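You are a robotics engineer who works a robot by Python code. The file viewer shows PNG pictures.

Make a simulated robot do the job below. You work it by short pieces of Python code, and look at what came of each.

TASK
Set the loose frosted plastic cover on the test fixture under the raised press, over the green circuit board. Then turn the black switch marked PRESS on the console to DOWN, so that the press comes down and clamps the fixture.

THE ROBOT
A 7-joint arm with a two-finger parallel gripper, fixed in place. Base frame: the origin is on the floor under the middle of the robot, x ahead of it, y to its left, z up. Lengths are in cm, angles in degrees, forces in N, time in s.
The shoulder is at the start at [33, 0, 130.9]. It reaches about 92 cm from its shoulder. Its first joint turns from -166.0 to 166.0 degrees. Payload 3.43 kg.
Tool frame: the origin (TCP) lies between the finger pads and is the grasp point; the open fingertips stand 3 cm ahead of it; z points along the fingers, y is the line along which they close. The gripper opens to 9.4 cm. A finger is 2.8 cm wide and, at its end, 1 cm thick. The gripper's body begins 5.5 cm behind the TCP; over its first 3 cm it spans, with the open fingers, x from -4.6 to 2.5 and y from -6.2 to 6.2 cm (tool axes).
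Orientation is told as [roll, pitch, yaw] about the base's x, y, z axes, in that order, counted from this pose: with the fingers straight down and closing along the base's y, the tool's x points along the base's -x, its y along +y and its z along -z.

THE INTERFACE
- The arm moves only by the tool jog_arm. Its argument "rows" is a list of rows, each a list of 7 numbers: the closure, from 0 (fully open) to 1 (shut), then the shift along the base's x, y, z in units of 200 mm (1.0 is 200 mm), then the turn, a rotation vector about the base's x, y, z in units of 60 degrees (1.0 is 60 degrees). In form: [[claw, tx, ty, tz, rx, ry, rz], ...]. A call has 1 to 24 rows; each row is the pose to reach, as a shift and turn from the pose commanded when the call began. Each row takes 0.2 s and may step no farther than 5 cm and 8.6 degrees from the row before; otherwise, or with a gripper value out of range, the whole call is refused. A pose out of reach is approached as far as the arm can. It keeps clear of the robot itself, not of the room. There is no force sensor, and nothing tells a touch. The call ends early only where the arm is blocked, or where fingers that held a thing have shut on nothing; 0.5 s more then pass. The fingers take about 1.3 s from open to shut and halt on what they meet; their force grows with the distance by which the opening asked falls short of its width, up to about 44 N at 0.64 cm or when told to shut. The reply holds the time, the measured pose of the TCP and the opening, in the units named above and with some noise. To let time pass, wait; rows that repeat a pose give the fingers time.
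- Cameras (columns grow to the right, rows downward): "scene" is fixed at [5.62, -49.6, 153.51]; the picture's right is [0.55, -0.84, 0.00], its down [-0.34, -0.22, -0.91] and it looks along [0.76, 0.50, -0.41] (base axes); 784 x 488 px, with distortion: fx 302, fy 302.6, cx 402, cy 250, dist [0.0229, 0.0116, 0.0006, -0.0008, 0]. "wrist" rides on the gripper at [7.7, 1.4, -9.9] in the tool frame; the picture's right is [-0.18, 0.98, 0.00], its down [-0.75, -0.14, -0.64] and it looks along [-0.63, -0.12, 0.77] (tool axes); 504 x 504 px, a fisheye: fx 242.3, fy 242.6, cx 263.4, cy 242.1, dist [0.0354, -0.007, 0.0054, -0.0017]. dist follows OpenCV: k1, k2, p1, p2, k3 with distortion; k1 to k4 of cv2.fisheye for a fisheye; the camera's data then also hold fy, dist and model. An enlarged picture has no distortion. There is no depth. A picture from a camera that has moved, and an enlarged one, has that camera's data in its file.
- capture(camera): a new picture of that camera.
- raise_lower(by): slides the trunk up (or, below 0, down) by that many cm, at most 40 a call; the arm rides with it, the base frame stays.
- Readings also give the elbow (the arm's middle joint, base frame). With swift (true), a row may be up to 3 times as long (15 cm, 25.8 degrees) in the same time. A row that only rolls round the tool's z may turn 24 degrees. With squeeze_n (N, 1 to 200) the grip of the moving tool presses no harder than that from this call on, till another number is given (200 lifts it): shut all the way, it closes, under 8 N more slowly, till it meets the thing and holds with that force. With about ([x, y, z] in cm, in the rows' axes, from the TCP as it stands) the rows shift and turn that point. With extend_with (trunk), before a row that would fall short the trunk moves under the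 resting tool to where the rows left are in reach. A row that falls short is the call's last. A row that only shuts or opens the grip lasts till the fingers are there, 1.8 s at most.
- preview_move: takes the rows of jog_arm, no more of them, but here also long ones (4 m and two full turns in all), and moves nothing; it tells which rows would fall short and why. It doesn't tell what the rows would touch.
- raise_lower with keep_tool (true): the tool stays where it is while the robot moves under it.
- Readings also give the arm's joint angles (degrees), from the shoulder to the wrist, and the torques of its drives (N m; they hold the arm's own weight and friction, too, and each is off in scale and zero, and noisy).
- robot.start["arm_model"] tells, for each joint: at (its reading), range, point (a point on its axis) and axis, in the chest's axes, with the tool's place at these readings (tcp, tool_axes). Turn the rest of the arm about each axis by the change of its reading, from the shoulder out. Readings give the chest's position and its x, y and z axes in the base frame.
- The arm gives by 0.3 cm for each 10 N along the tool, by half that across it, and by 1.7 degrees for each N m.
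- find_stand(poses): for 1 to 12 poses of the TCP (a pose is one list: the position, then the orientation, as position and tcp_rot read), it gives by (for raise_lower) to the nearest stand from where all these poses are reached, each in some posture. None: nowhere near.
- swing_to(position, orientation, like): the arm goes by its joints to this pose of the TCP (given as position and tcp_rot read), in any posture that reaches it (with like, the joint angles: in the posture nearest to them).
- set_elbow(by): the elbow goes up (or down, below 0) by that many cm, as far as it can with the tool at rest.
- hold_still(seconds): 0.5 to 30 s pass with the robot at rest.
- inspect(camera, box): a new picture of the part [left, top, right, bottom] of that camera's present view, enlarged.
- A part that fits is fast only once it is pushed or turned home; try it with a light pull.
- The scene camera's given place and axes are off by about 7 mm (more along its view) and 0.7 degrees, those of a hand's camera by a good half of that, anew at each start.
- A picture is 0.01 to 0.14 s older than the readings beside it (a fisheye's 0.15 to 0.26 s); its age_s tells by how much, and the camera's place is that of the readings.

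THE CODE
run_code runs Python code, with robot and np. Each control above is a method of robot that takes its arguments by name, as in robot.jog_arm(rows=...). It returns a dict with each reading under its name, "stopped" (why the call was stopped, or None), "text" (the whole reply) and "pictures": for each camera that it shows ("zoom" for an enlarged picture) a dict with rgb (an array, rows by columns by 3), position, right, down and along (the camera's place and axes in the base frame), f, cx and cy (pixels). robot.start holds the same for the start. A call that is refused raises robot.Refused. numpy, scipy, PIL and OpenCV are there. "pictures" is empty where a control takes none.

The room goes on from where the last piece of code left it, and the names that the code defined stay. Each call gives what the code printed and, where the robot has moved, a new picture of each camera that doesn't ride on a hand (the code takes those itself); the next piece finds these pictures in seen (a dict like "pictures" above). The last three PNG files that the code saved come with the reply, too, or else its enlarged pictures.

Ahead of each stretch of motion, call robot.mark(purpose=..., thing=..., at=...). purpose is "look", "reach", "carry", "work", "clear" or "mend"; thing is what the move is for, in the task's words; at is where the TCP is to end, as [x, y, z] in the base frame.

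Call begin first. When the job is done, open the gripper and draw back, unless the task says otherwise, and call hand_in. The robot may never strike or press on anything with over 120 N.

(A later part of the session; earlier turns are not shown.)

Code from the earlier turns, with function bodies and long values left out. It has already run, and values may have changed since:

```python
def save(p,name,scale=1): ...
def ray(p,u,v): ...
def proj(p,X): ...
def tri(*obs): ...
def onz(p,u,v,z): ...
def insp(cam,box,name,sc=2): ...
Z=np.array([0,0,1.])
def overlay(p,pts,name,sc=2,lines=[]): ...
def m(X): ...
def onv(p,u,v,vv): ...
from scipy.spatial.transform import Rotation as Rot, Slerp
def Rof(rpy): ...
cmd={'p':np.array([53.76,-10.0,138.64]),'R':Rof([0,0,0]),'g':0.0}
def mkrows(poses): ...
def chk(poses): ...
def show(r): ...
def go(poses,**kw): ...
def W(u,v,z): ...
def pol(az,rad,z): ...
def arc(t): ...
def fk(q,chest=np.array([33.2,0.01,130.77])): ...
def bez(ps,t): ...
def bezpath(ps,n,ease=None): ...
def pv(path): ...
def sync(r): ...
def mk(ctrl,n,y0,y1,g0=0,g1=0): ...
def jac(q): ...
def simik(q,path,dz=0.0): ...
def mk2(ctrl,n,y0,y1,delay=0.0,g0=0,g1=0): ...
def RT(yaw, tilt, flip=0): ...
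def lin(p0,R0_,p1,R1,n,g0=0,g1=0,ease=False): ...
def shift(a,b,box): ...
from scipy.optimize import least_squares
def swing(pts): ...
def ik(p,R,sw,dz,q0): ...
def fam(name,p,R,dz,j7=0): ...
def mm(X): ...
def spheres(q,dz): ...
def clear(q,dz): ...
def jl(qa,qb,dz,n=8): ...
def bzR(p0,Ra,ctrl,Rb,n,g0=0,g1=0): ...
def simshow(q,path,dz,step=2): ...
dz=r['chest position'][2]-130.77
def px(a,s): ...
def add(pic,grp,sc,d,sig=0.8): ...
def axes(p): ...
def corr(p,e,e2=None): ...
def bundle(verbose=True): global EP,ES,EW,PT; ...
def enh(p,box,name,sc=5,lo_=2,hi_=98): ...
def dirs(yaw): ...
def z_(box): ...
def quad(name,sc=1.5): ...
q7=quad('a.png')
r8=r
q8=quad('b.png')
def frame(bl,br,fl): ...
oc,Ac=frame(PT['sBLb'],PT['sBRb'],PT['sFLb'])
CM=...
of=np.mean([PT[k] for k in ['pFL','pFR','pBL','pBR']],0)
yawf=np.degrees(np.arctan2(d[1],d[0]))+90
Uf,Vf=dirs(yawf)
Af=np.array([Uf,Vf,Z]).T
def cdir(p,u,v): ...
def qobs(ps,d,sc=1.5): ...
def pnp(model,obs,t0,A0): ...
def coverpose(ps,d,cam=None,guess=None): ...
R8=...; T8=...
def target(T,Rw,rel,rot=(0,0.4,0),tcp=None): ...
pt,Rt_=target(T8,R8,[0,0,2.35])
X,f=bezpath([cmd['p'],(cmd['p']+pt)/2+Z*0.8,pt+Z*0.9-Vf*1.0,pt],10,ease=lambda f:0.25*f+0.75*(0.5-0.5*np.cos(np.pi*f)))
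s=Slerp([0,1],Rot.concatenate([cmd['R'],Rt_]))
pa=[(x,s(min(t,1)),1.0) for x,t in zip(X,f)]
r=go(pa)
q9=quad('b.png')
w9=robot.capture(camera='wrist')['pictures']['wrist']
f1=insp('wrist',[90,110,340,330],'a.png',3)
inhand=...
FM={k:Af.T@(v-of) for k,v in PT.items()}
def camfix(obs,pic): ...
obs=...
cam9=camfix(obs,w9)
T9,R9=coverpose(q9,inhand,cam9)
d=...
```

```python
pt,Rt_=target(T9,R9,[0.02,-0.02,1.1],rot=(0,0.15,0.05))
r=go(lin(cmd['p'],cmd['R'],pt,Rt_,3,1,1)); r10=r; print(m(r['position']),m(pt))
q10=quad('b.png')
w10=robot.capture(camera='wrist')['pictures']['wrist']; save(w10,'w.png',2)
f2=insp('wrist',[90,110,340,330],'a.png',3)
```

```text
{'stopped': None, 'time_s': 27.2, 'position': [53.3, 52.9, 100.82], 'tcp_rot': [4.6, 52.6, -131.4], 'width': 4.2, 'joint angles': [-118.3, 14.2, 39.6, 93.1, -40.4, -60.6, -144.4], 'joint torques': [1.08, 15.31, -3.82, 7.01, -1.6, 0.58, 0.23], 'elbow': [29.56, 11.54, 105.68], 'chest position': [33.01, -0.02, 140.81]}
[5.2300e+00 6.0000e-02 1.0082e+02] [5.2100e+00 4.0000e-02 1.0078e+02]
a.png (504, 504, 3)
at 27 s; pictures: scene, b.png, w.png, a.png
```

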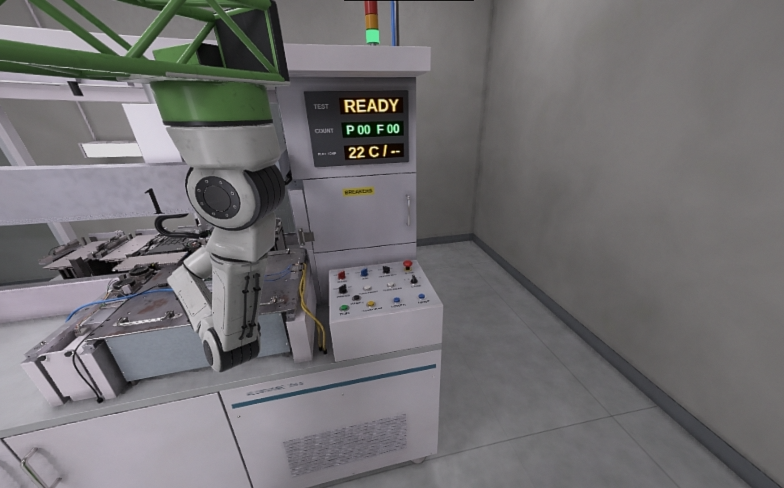

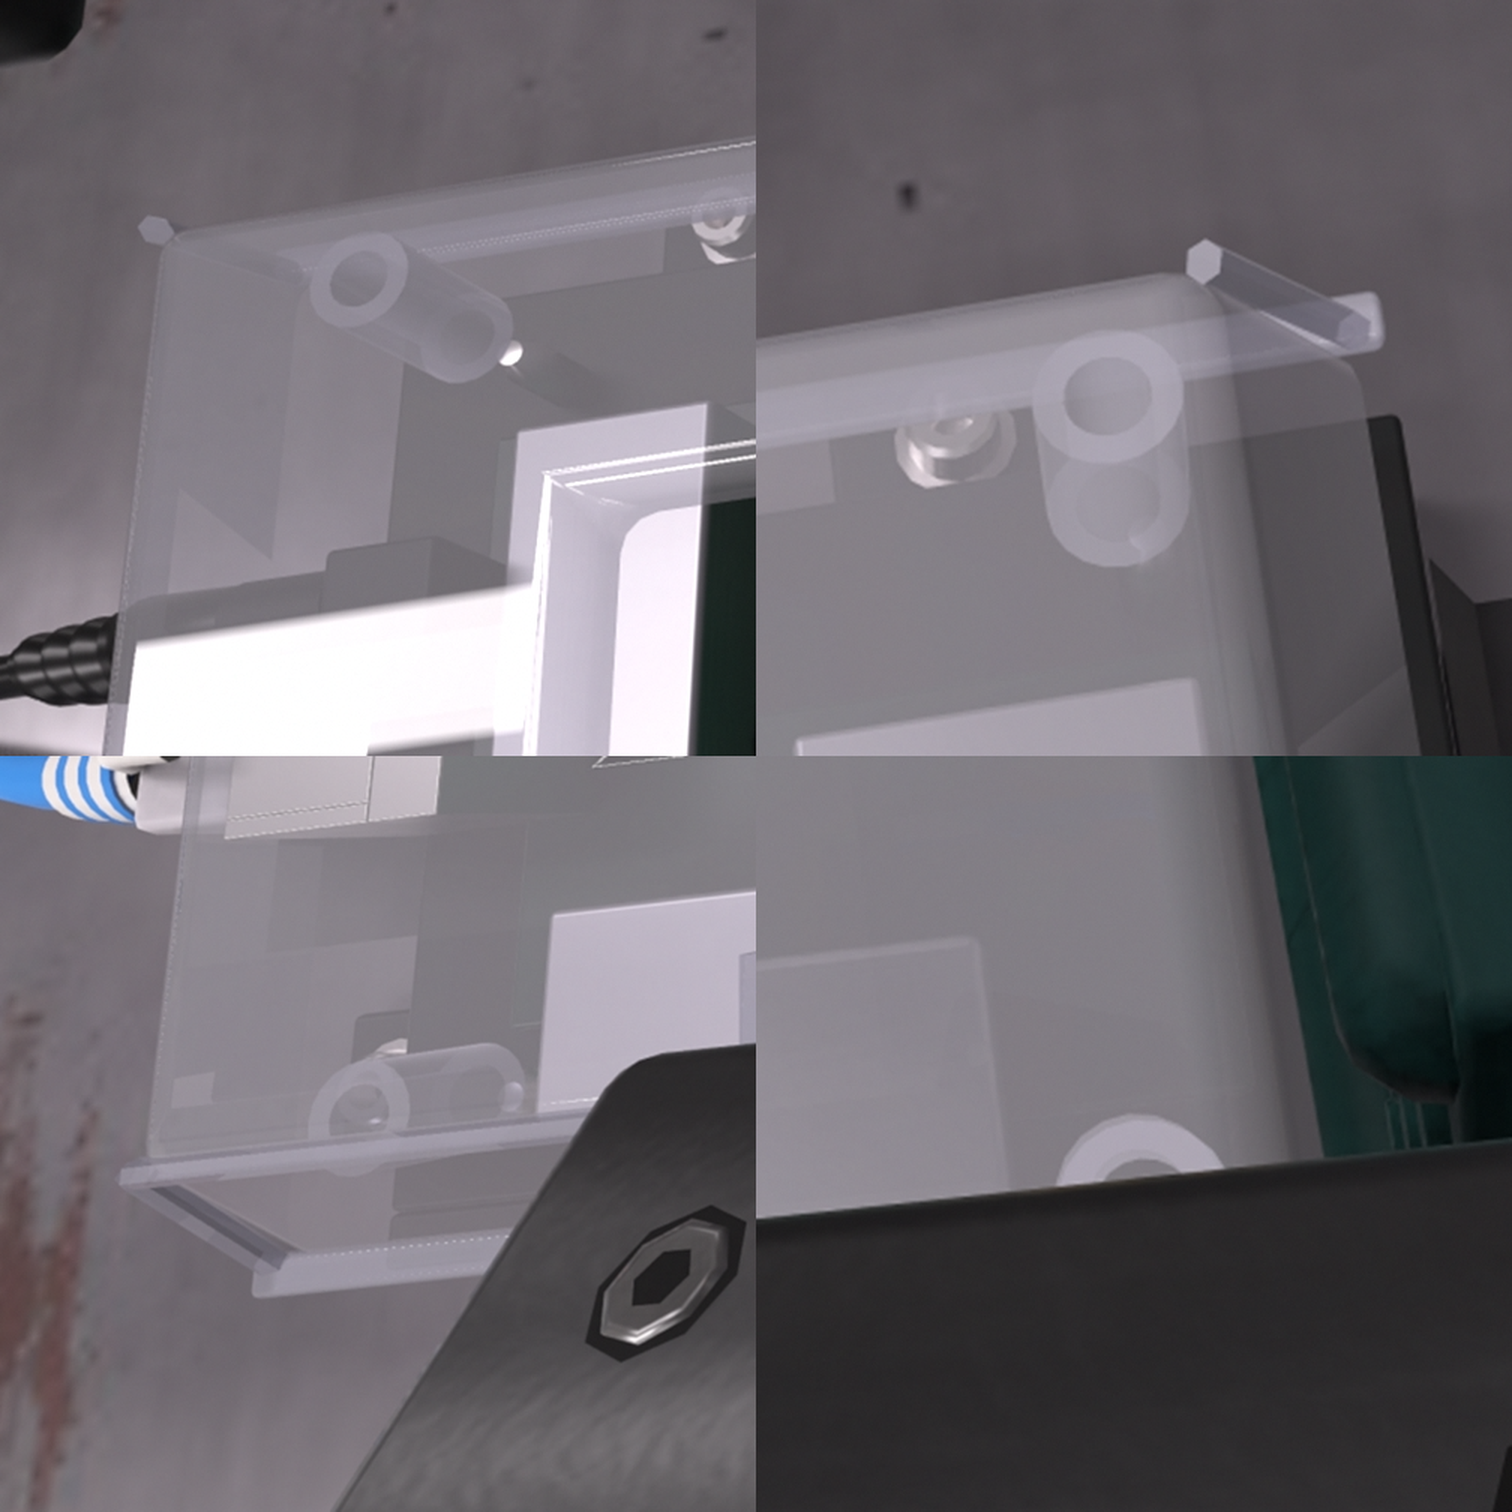

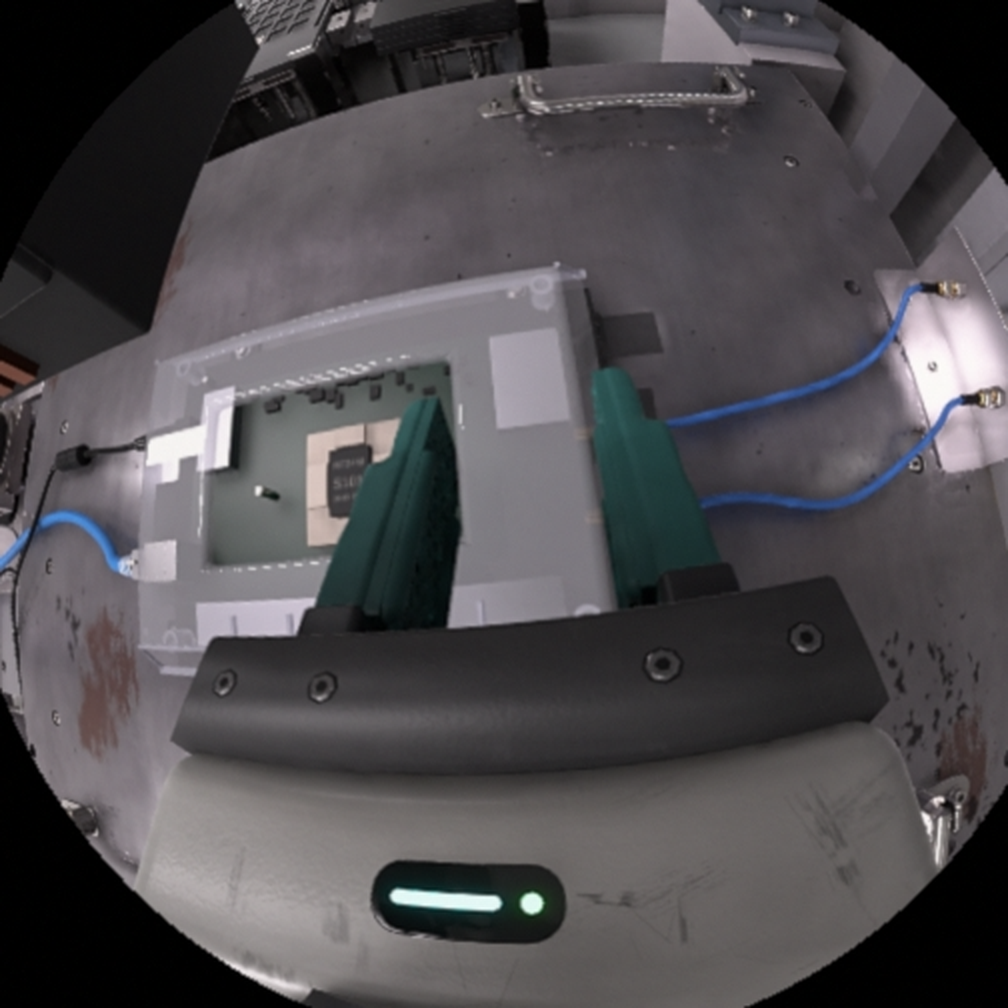

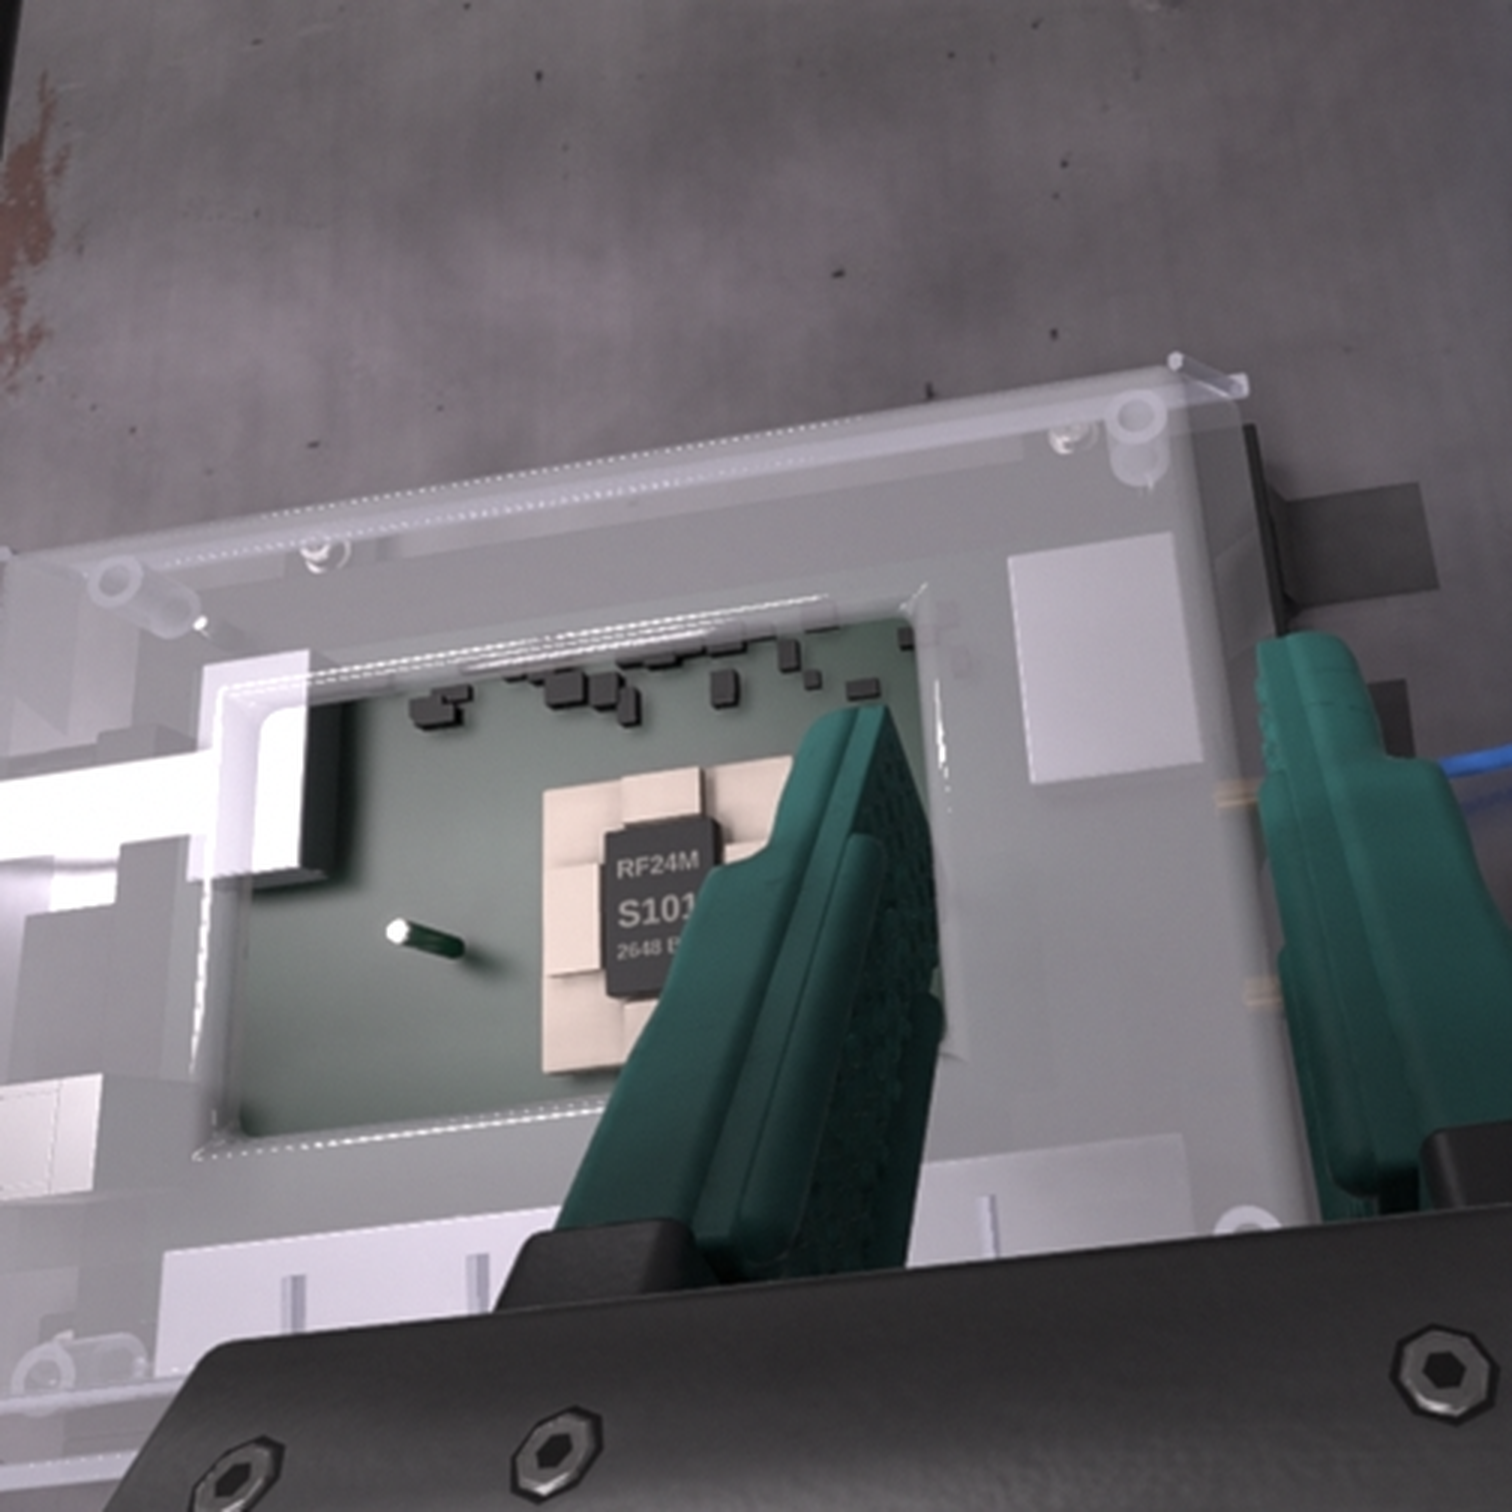

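```python
obs=qobs(q10,{'pBR':(1143,530),'pFL':(513,1095),'pBL':(511,353),'scrBR':(955,412),'baseBR':(1397,416),'barBR':(978,936),'scrFL':(361,1088)})
obs.update({k:cdir(f2,*px(a,3)) for k,a in {'scrBL':(316,548),'canBR':(1172,532),'canFL':(1032,785),'gL':(398,932),'sockBL':(543,792),'rjBR':(103,1074)}.items()})
obs.update({k:axes(w10).T@ray(w10,*px(a,2))[1] for k,a in {'screw2':(916,464)}.items()})
cam10=camfix(obs,w10)
T10,R10=coverpose(q10,inhand,cam10)
for s_,p_ in [('sBR','pBR'),('sFL','pFL'),('sBL','pBL')]:
    d=axes(cam10)@obs[p_];o=cam10['position'];Pp=o+d*(96.91-o[2])/d[2];Sb=T10+R10@CM[s_+'b'];St=T10+R10@CM[s_+'t'];print(s_,(Af.T@(Sb-Pp)).round(2),(Af.T@(St-Pp)).round(2))
print({k:FM[k].round(2) for k in ['baseBR','baseFLt','bFL','bFR','gR']})
```

```text
{'pBR': 0.033, 'pFL': 0.038, 'pBL': 0.021, 'scrBR': 0.043, 'baseBR': 0.043, 'barBR': 0.042, 'scrFL': 0.027, 'scrBL': 0.056, 'canBR': 0.023, 'canFL': 0.041, 'gL': 0.013, 'sockBL': 0.029, 'rjBR': 0.011, 'screw2': 0.035}
cam corr [0.03 0.05 0.18] [ 0.31 -0.11 -0.21]
cover rel fixture [-0.13  0.07  1.07] rot [0.47 0.11 0.05] [0.012 0.008 0.01  0.013 0.009 0.022 0.012 0.014 0.027]
sBR [-0.13  0.06  0.24] [-0.12  0.04  1.29]
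sFL [-0.16  0.08  0.18] [-0.14  0.08  1.25]
sBL [-0.21  0.06  0.28] [-0.11 -0.03  1.39]
{'baseBR': array([9.7 , 6.84, 0.13]), 'baseFLt': array([-9.92, -6.8 , -0.09]), 'bFL': array([-8.03, -5.8 ,  0.21]), 'bFR': array([ 7.88, -5.76,  0.13]), 'gR': array([ 3.68, -0.2 ,  1.57])}
at 27 s; pictures: none, as the robot has not moved
```

```python
pa=[]
for h in [0.9,0.65,0.4,0.15,0.0]:
    pt,Rt_=target(T10,R10,[-0.04,0.03,h],rot=(0.2,0.1,0.05)); pa.append((pt,Rt_,1.0))
r=go(pa); r11=r; print(m(r['position']),m(pt))
q11=quad('b.png')
w11=robot.capture(camera='wrist')['pictures']['wrist']
f3=insp('wrist',[90,110,340,330],'a.png',3)
```

```text
{'stopped': None, 'time_s': 28.5, 'position': [53.22, 52.82, 100.68], 'tcp_rot': [5.0, 53.2, -131.6], 'width': 4.27, 'joint angles': [-118.2, 14.0, 39.3, 92.4, -41.5, -60.0, -143.0], 'joint torques': [0.75, 7.8, -1.86, -1.6, 1.39, -1.81, 0.44], 'elbow': [29.34, 11.37, 105.71], 'chest position': [32.97, -0.06, 140.84]}
[ 5.2300e+00 -5.0000e-02  1.0068e+02] [5.300e+00 1.000e-02 9.972e+01]
a.png (504, 504, 3)
at 29 s; pictures: scene, b.png, a.png
```

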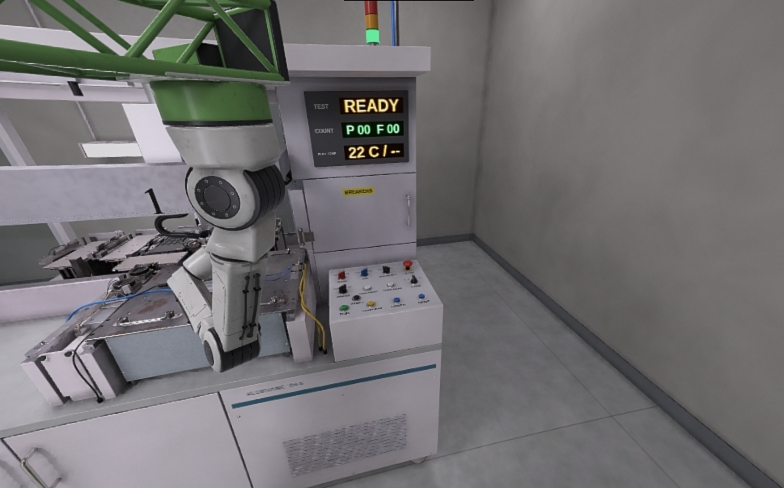

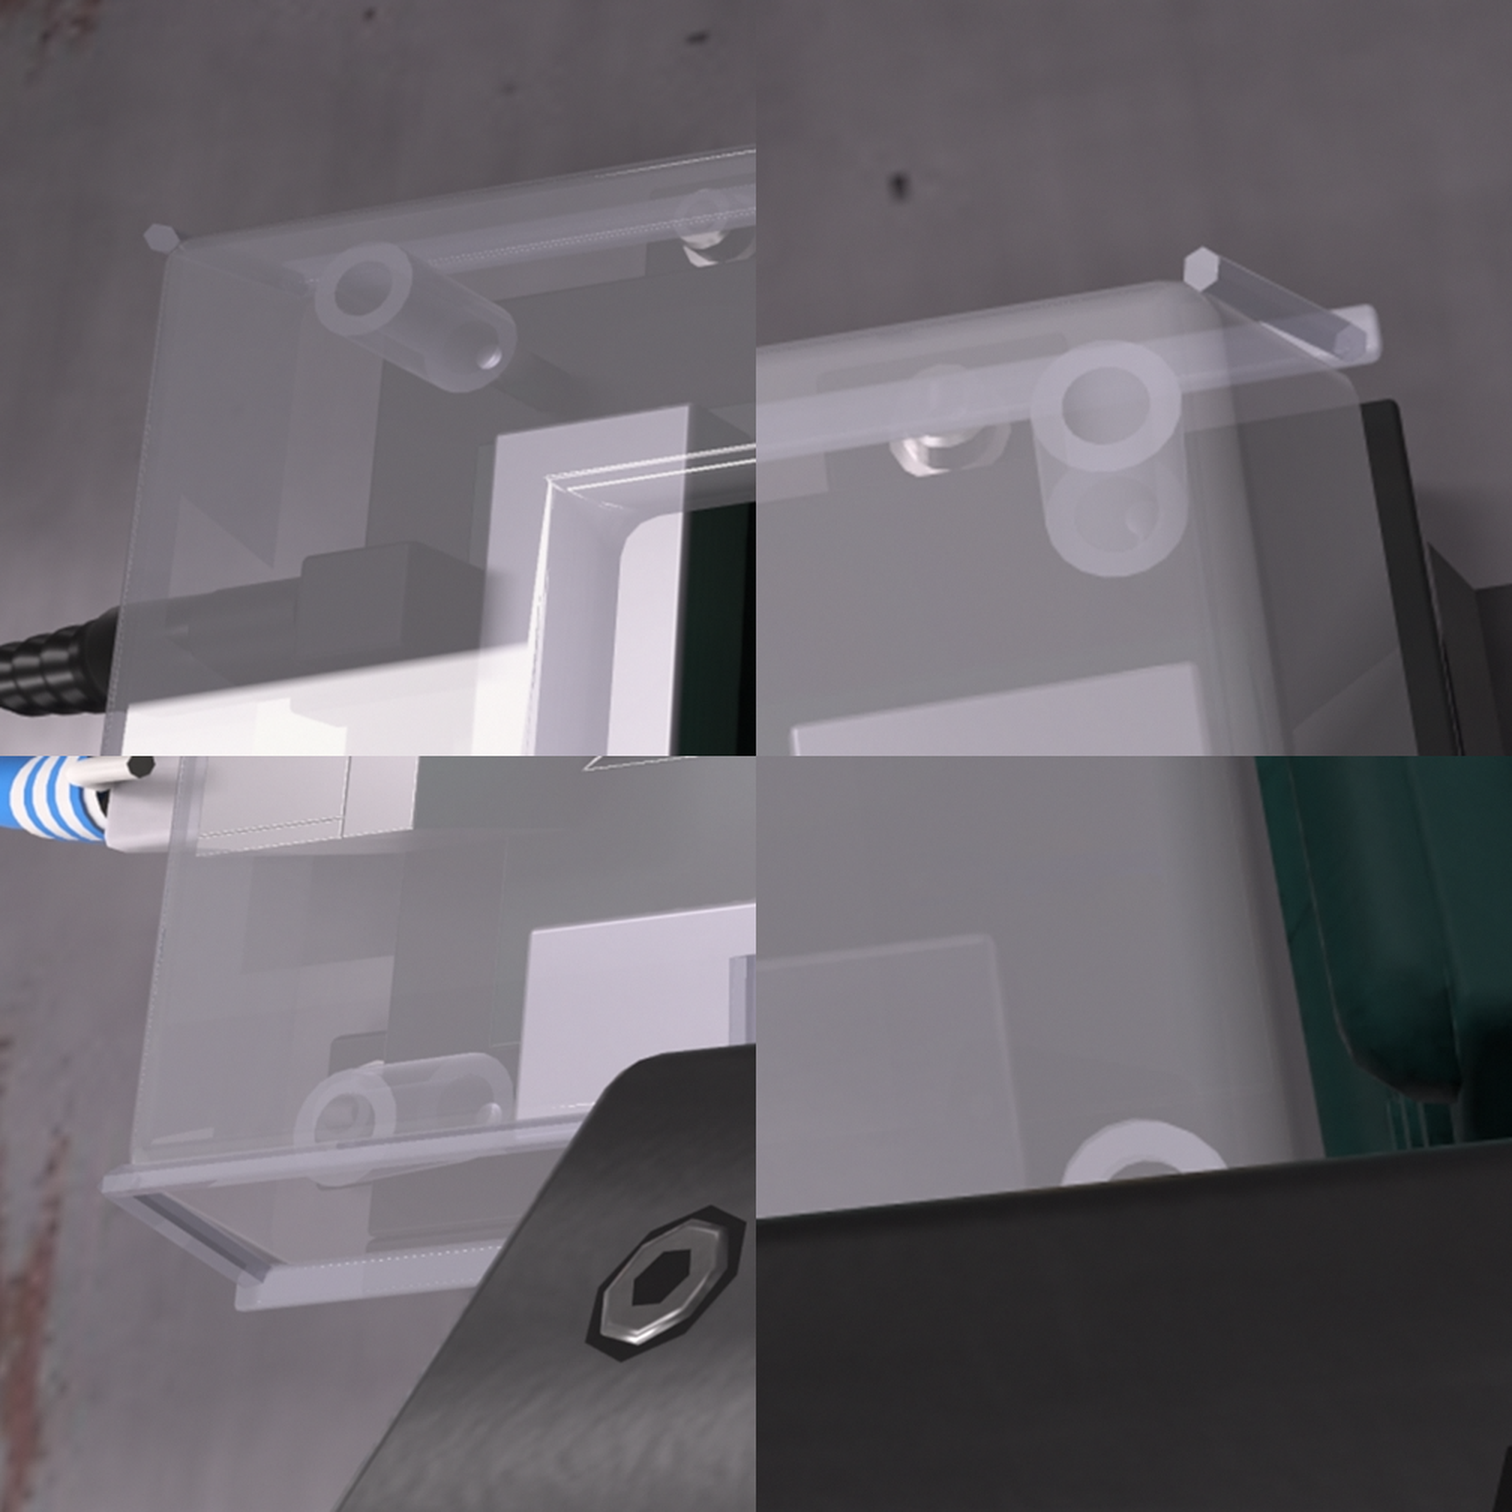

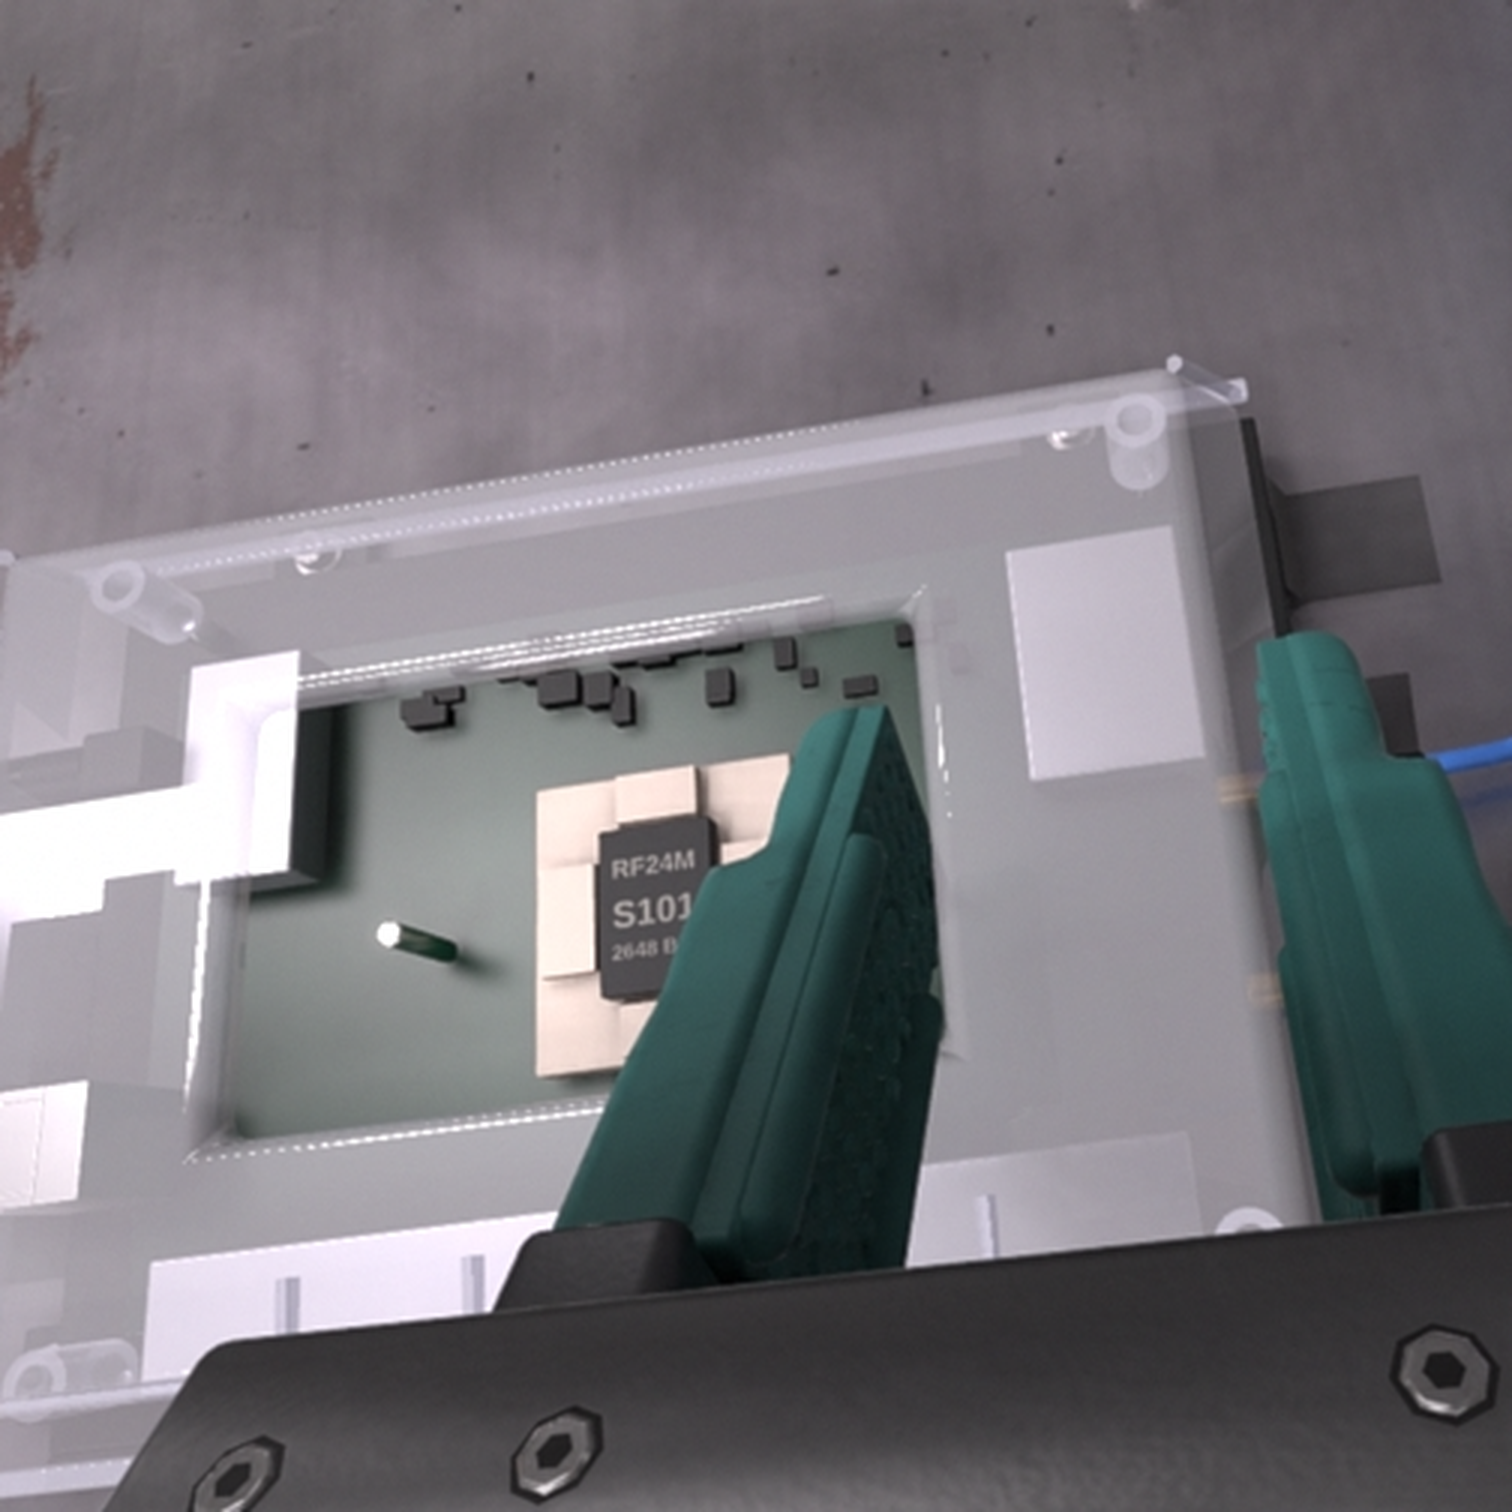

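```python
J=jac(r11['joint angles']);Jm=np.vstack([J[:3]*0.01*180/np.pi,J[3:]]);dt=np.array(r11['joint torques'])-np.array(r10['joint torques'])
wr=-np.linalg.lstsq(Jm.T,dt,rcond=None)[0];print('F',(Af.T@wr[:3]).round(1),'M',(Af.T@wr[3:]).round(2))
obs=qobs(q11,{'pBR':(1143,516),'pFL':(488,1112),'pBL':(488,355),'baseBR':(1396,400),'barBR':(993,933),'scrFL':(337,1107)})
obs.update({k:cdir(f3,*px(a,3)) for k,a in {'canBR':(1172,526),'canFL':(1032,781),'gL':(389,935),'sockBL':(536,793),'rjBR':(87,1082)}.items()})
cam11=camfix(obs,w11)
inh11={'BLt':(159,238),'BRt':(1202,268),'sBRt':(1106,405),'sBRb':(1116,513),'FLt':(116,1187),'sFLt':(345,1122),'sFLb':(466,1102),'sBLt':(364,288),'sBLb':(470,343)}
T11,R11=coverpose(q11,inh11,cam11)
for s_,p_ in [('sBR','pBR'),('sFL','pFL'),('sBL','pBL')]:
    d=axes(cam11)@obs[p_];o=cam11['position'];Pp=o+d*(96.91-o[2])/d[2];Sb=T11+R11@CM[s_+'b'];St=T11+R11@CM[s_+'t'];print(s_,(Af.T@(Sb-Pp)).round(2),(Af.T@(St-Pp)).round(2))
print(r11['text'])
```

```text
F [-0.4  2.2 20.1] M [-0.37 -0.27 -0.02]
{'pBR': 0.031, 'pFL': 0.039, 'pBL': 0.022, 'baseBR': 0.038, 'barBR': 0.043, 'scrFL': 0.032, 'canBR': 0.009, 'canFL': 0.044, 'gL': 0.011, 'sockBL': 0.032, 'rjBR': 0.032}
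cam corr [-0.16 -0.02  0.18] [ 0.23  0.03 -0.11]
cover rel fixture [-0.18  0.08  0.86] rot [ 0.05 -0.02 -0.29] [0.007 0.008 0.013 0.016 0.015 0.03  0.011 0.015 0.036]
sBR [-0.15  0.06  0.01] [-0.15  0.04  1.06]
sFL [-0.21  0.11 -0.  ] [-0.2   0.13  1.07]
sBL [-0.21  0.13  0.01] [-0.11  0.04  1.12]
time_s: 28.5
position: [53.22, 52.82, 100.68]
tcp_rot: [5.0, 53.2, -131.6]
width: 4.27
joint angles: [-118.2, 14.0, 39.3, 92.4, -41.5, -60.0, -143.0]
joint torques: [0.75, 7.8, -1.86, -1.6, 1.39, -1.81, 0.44]
elbow: [29.34, 11.37, 105.71]
joints allow a turn about the tool's z of: [360.0, -30.0]
trunk travel left (down, up): [-60.3, 0.7]
chest position: [32.97, -0.06, 140.84]
chest axes: [[1.0, 0.0, 0.0002], [0.0, 1.0, 0.0002], [-0.0002, -0.0002, 1.0]]
at 29 s; pictures: none, as the robot has not moved
```

```python
p_a=cmd['p']+Z*0.95; p_b=p_a+0.09*Uf-0.05*Vf+Z*0.03
robot.mark(purpose='mend',thing='frosted plastic cover',at=[float(a) for a in p_b-Z*0.98])
r=go([(p_a,cmd['R'],1.),(p_b,cmd['R'],1.)]); r12=r; print(m(r['position']),m(p_b))
q12=quad('b.png')
w12=robot.capture(camera='wrist')['pictures']['wrist']
f4=insp('wrist',[90,110,340,330],'a.png',3)
```

```text
{'stopped': None, 'time_s': 29.7, 'position': [53.41, 52.75, 100.9], 'tcp_rot': [4.6, 51.9, -131.9], 'width': 4.24, 'joint angles': [-117.6, 14.4, 39.1, 93.3, -40.1, -61.6, -144.7], 'joint torques': [1.5, 16.22, -3.54, 7.5, -1.74, 0.64, 0.28], 'elbow': [29.47, 11.88, 105.74], 'chest position': [33.0, -0.02, 140.81]}
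[5.410e+00 3.000e-02 1.009e+02] [ 5.390e+00 -4.000e-02  1.007e+02]
a.png (504, 504, 3)
at 30 s; pictures: scene, b.png, a.png
```

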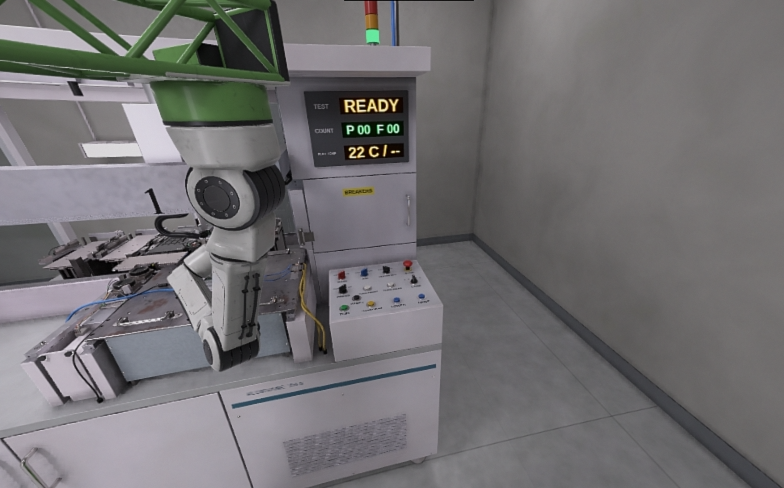

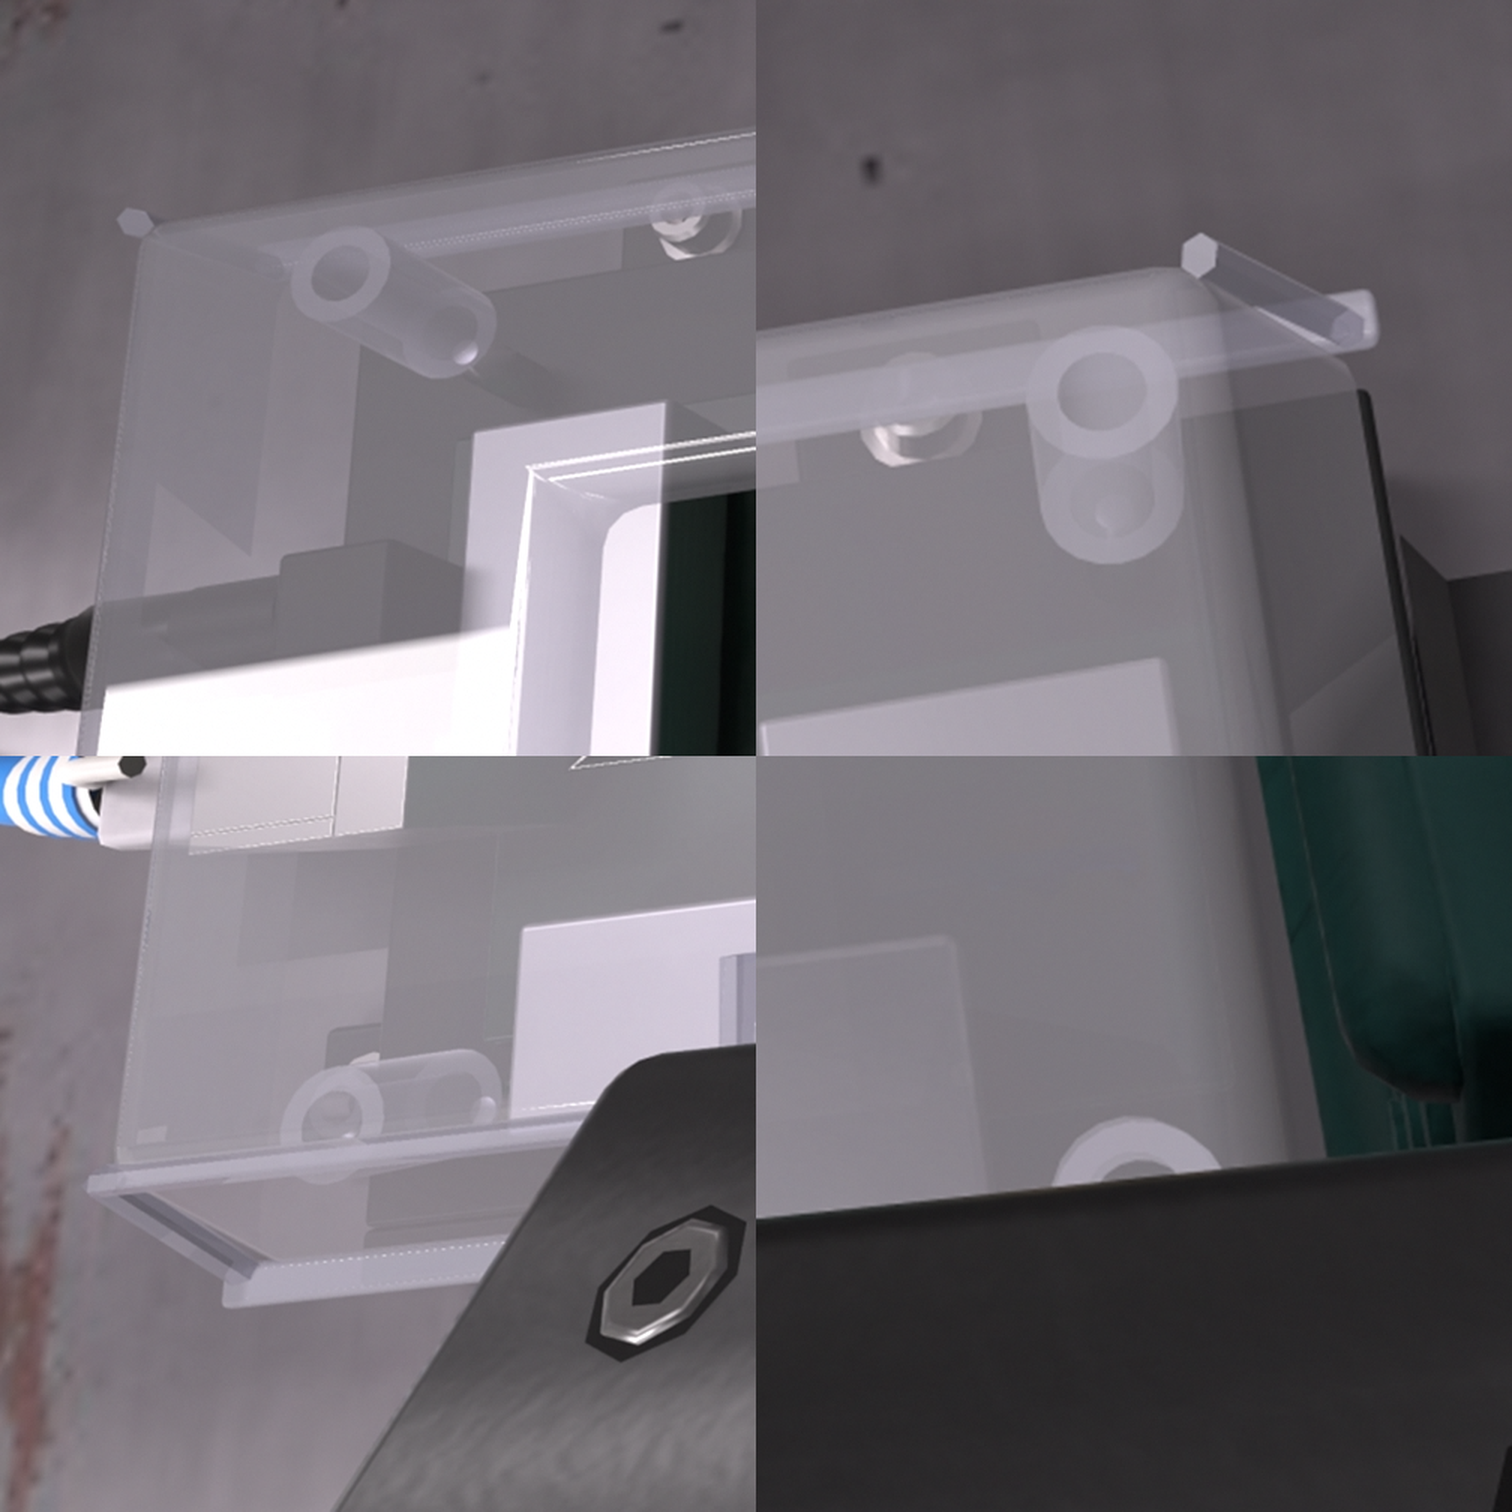

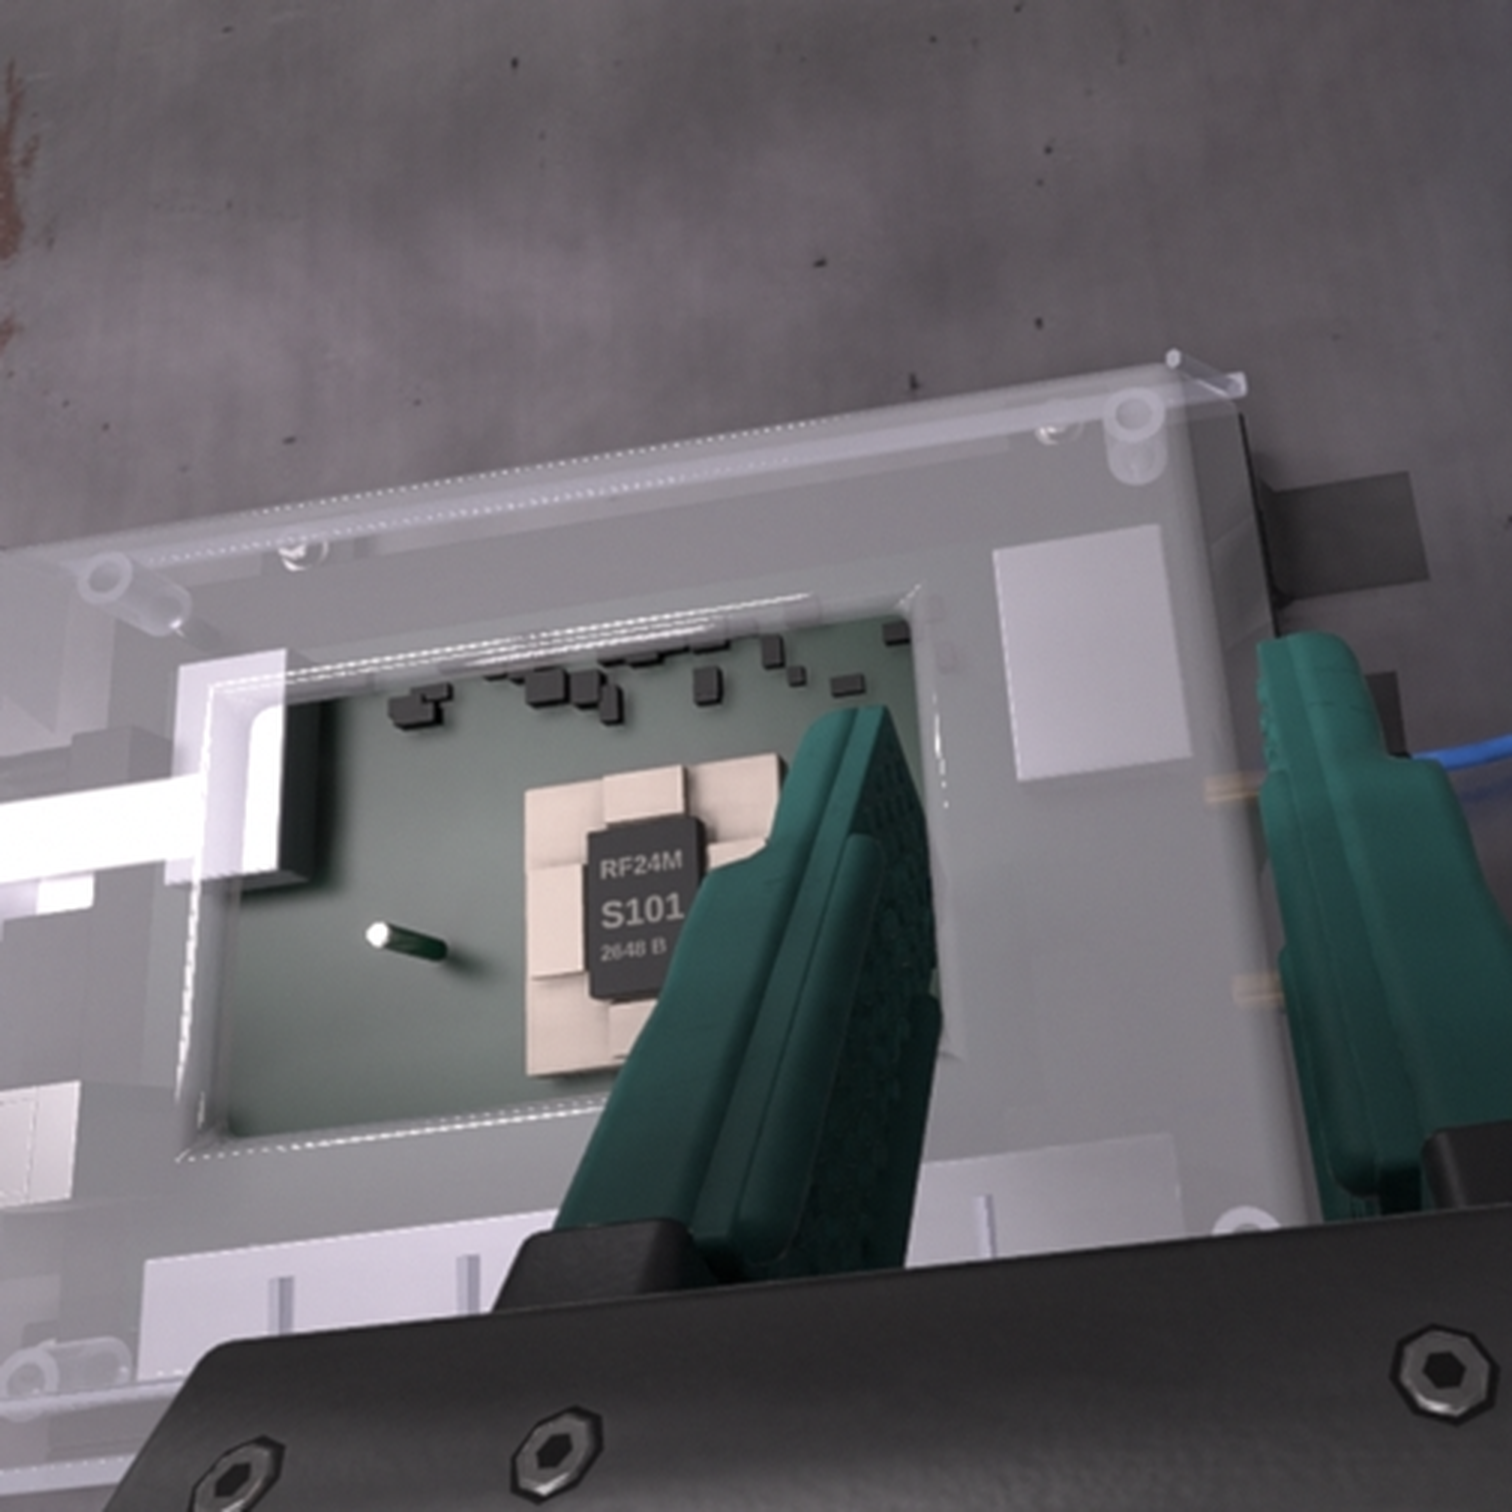

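```python
def meas(q,f,w,dq,df,inh):
    obs=qobs(q,dq);obs.update({k:cdir(f,*px(a,3)) for k,a in df.items()})
    cam=camfix(obs,w);T,R_=coverpose(q,inh,cam)
    for s_,p_ in [('sBR','pBR'),('sFL','pFL'),('sBL','pBL')]:
        if p_ not in obs: continue
        d=axes(cam)@obs[p_];o=cam['position'];Pp=o+d*(96.91-o[2])/d[2];Sb=T+R_@CM[s_+'b'];St=T+R_@CM[s_+'t'];print(s_,(Af.T@(Sb-Pp)).round(2),(Af.T@(St-Pp)).round(2))
    return T,R_
T12,R12=meas(q12,f4,w12,{'pBR':(1109,509),'pFL':(483,1108),'pBL':(466,351),'baseBR':(1368,390),'barBR':(951,934),'scrFL':(332,1103)},
 {'canBR':(1158,524),'canFL':(1019,780),'gL':(378,935),'sockBL':(525,792),'rjBR':(79,1081)},
 {'BLt':(132,221),'BRt':(1199,255),'sBRt':(1102,391),'sBRb':(1112,498),'FLt':(100,1187),'sFLt':(332,1121),'sFLb':(455,1100),'sBLt':(340,273),'sBLb':(450,329)})
```

```text
{'pBR': 0.039, 'pFL': 0.038, 'pBL': 0.013, 'baseBR': 0.046, 'barBR': 0.035, 'scrFL': 0.025, 'canBR': 0.009, 'canFL': 0.044, 'gL': 0.009, 'sockBL': 0.019, 'rjBR': 0.023}
cam corr [-0.01 -0.12 -0.1 ] [ 0.58 -0.01 -0.23]
cover rel fixture [0.01 0.09 0.98] rot [-0.3   0.64 -0.18] [0.015 0.015 0.016 0.008 0.009 0.034 0.013 0.013 0.043]
sBR [0.03 0.08 0.  ] [0.05 0.07 1.05]
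sFL [-0.03  0.12  0.24] [-0.    0.14  1.31]
sBL [-0.04  0.11  0.18] [0.08 0.03 1.3 ]
at 30 s; pictures: none, as the robot has not moved
```

```python
pa=[]
for h in [0.98,0.85,0.65,0.42,0.2,0.02]:
    pt,Rt_=target(T12,R12,[0.03,-0.01,h],rot=(-0.15,0.45,-0.05)); pa.append((pt,Rt_,1.0))
robot.mark(purpose='carry',thing='frosted plastic cover',at=[float(a) for a in pt])
r=go(pa); r13=r; print(m(r['position']),m(pt))
q13=quad('b.png')
w13=robot.capture(camera='wrist')['pictures']['wrist']
f5=insp('wrist',[90,110,340,330],'a.png',3)
```

```text
{'stopped': None, 'time_s': 31.1, 'position': [53.42, 52.71, 99.98], 'tcp_rot': [4.7, 52.2, -131.8], 'width': 4.21, 'joint angles': [-117.7, 13.6, 38.8, 92.3, -40.6, -60.3, -143.1], 'joint torques': [0.68, 13.21, -3.82, 4.89, -0.78, 0.05, 0.37], 'elbow': [29.74, 11.42, 105.32], 'chest position': [33.01, -0.02, 140.82]}
[5.450e+00 1.000e-02 9.998e+01] [ 5.4  -0.14 99.75]
a.png (504, 504, 3)
at 31 s; pictures: scene, b.png, a.png
```

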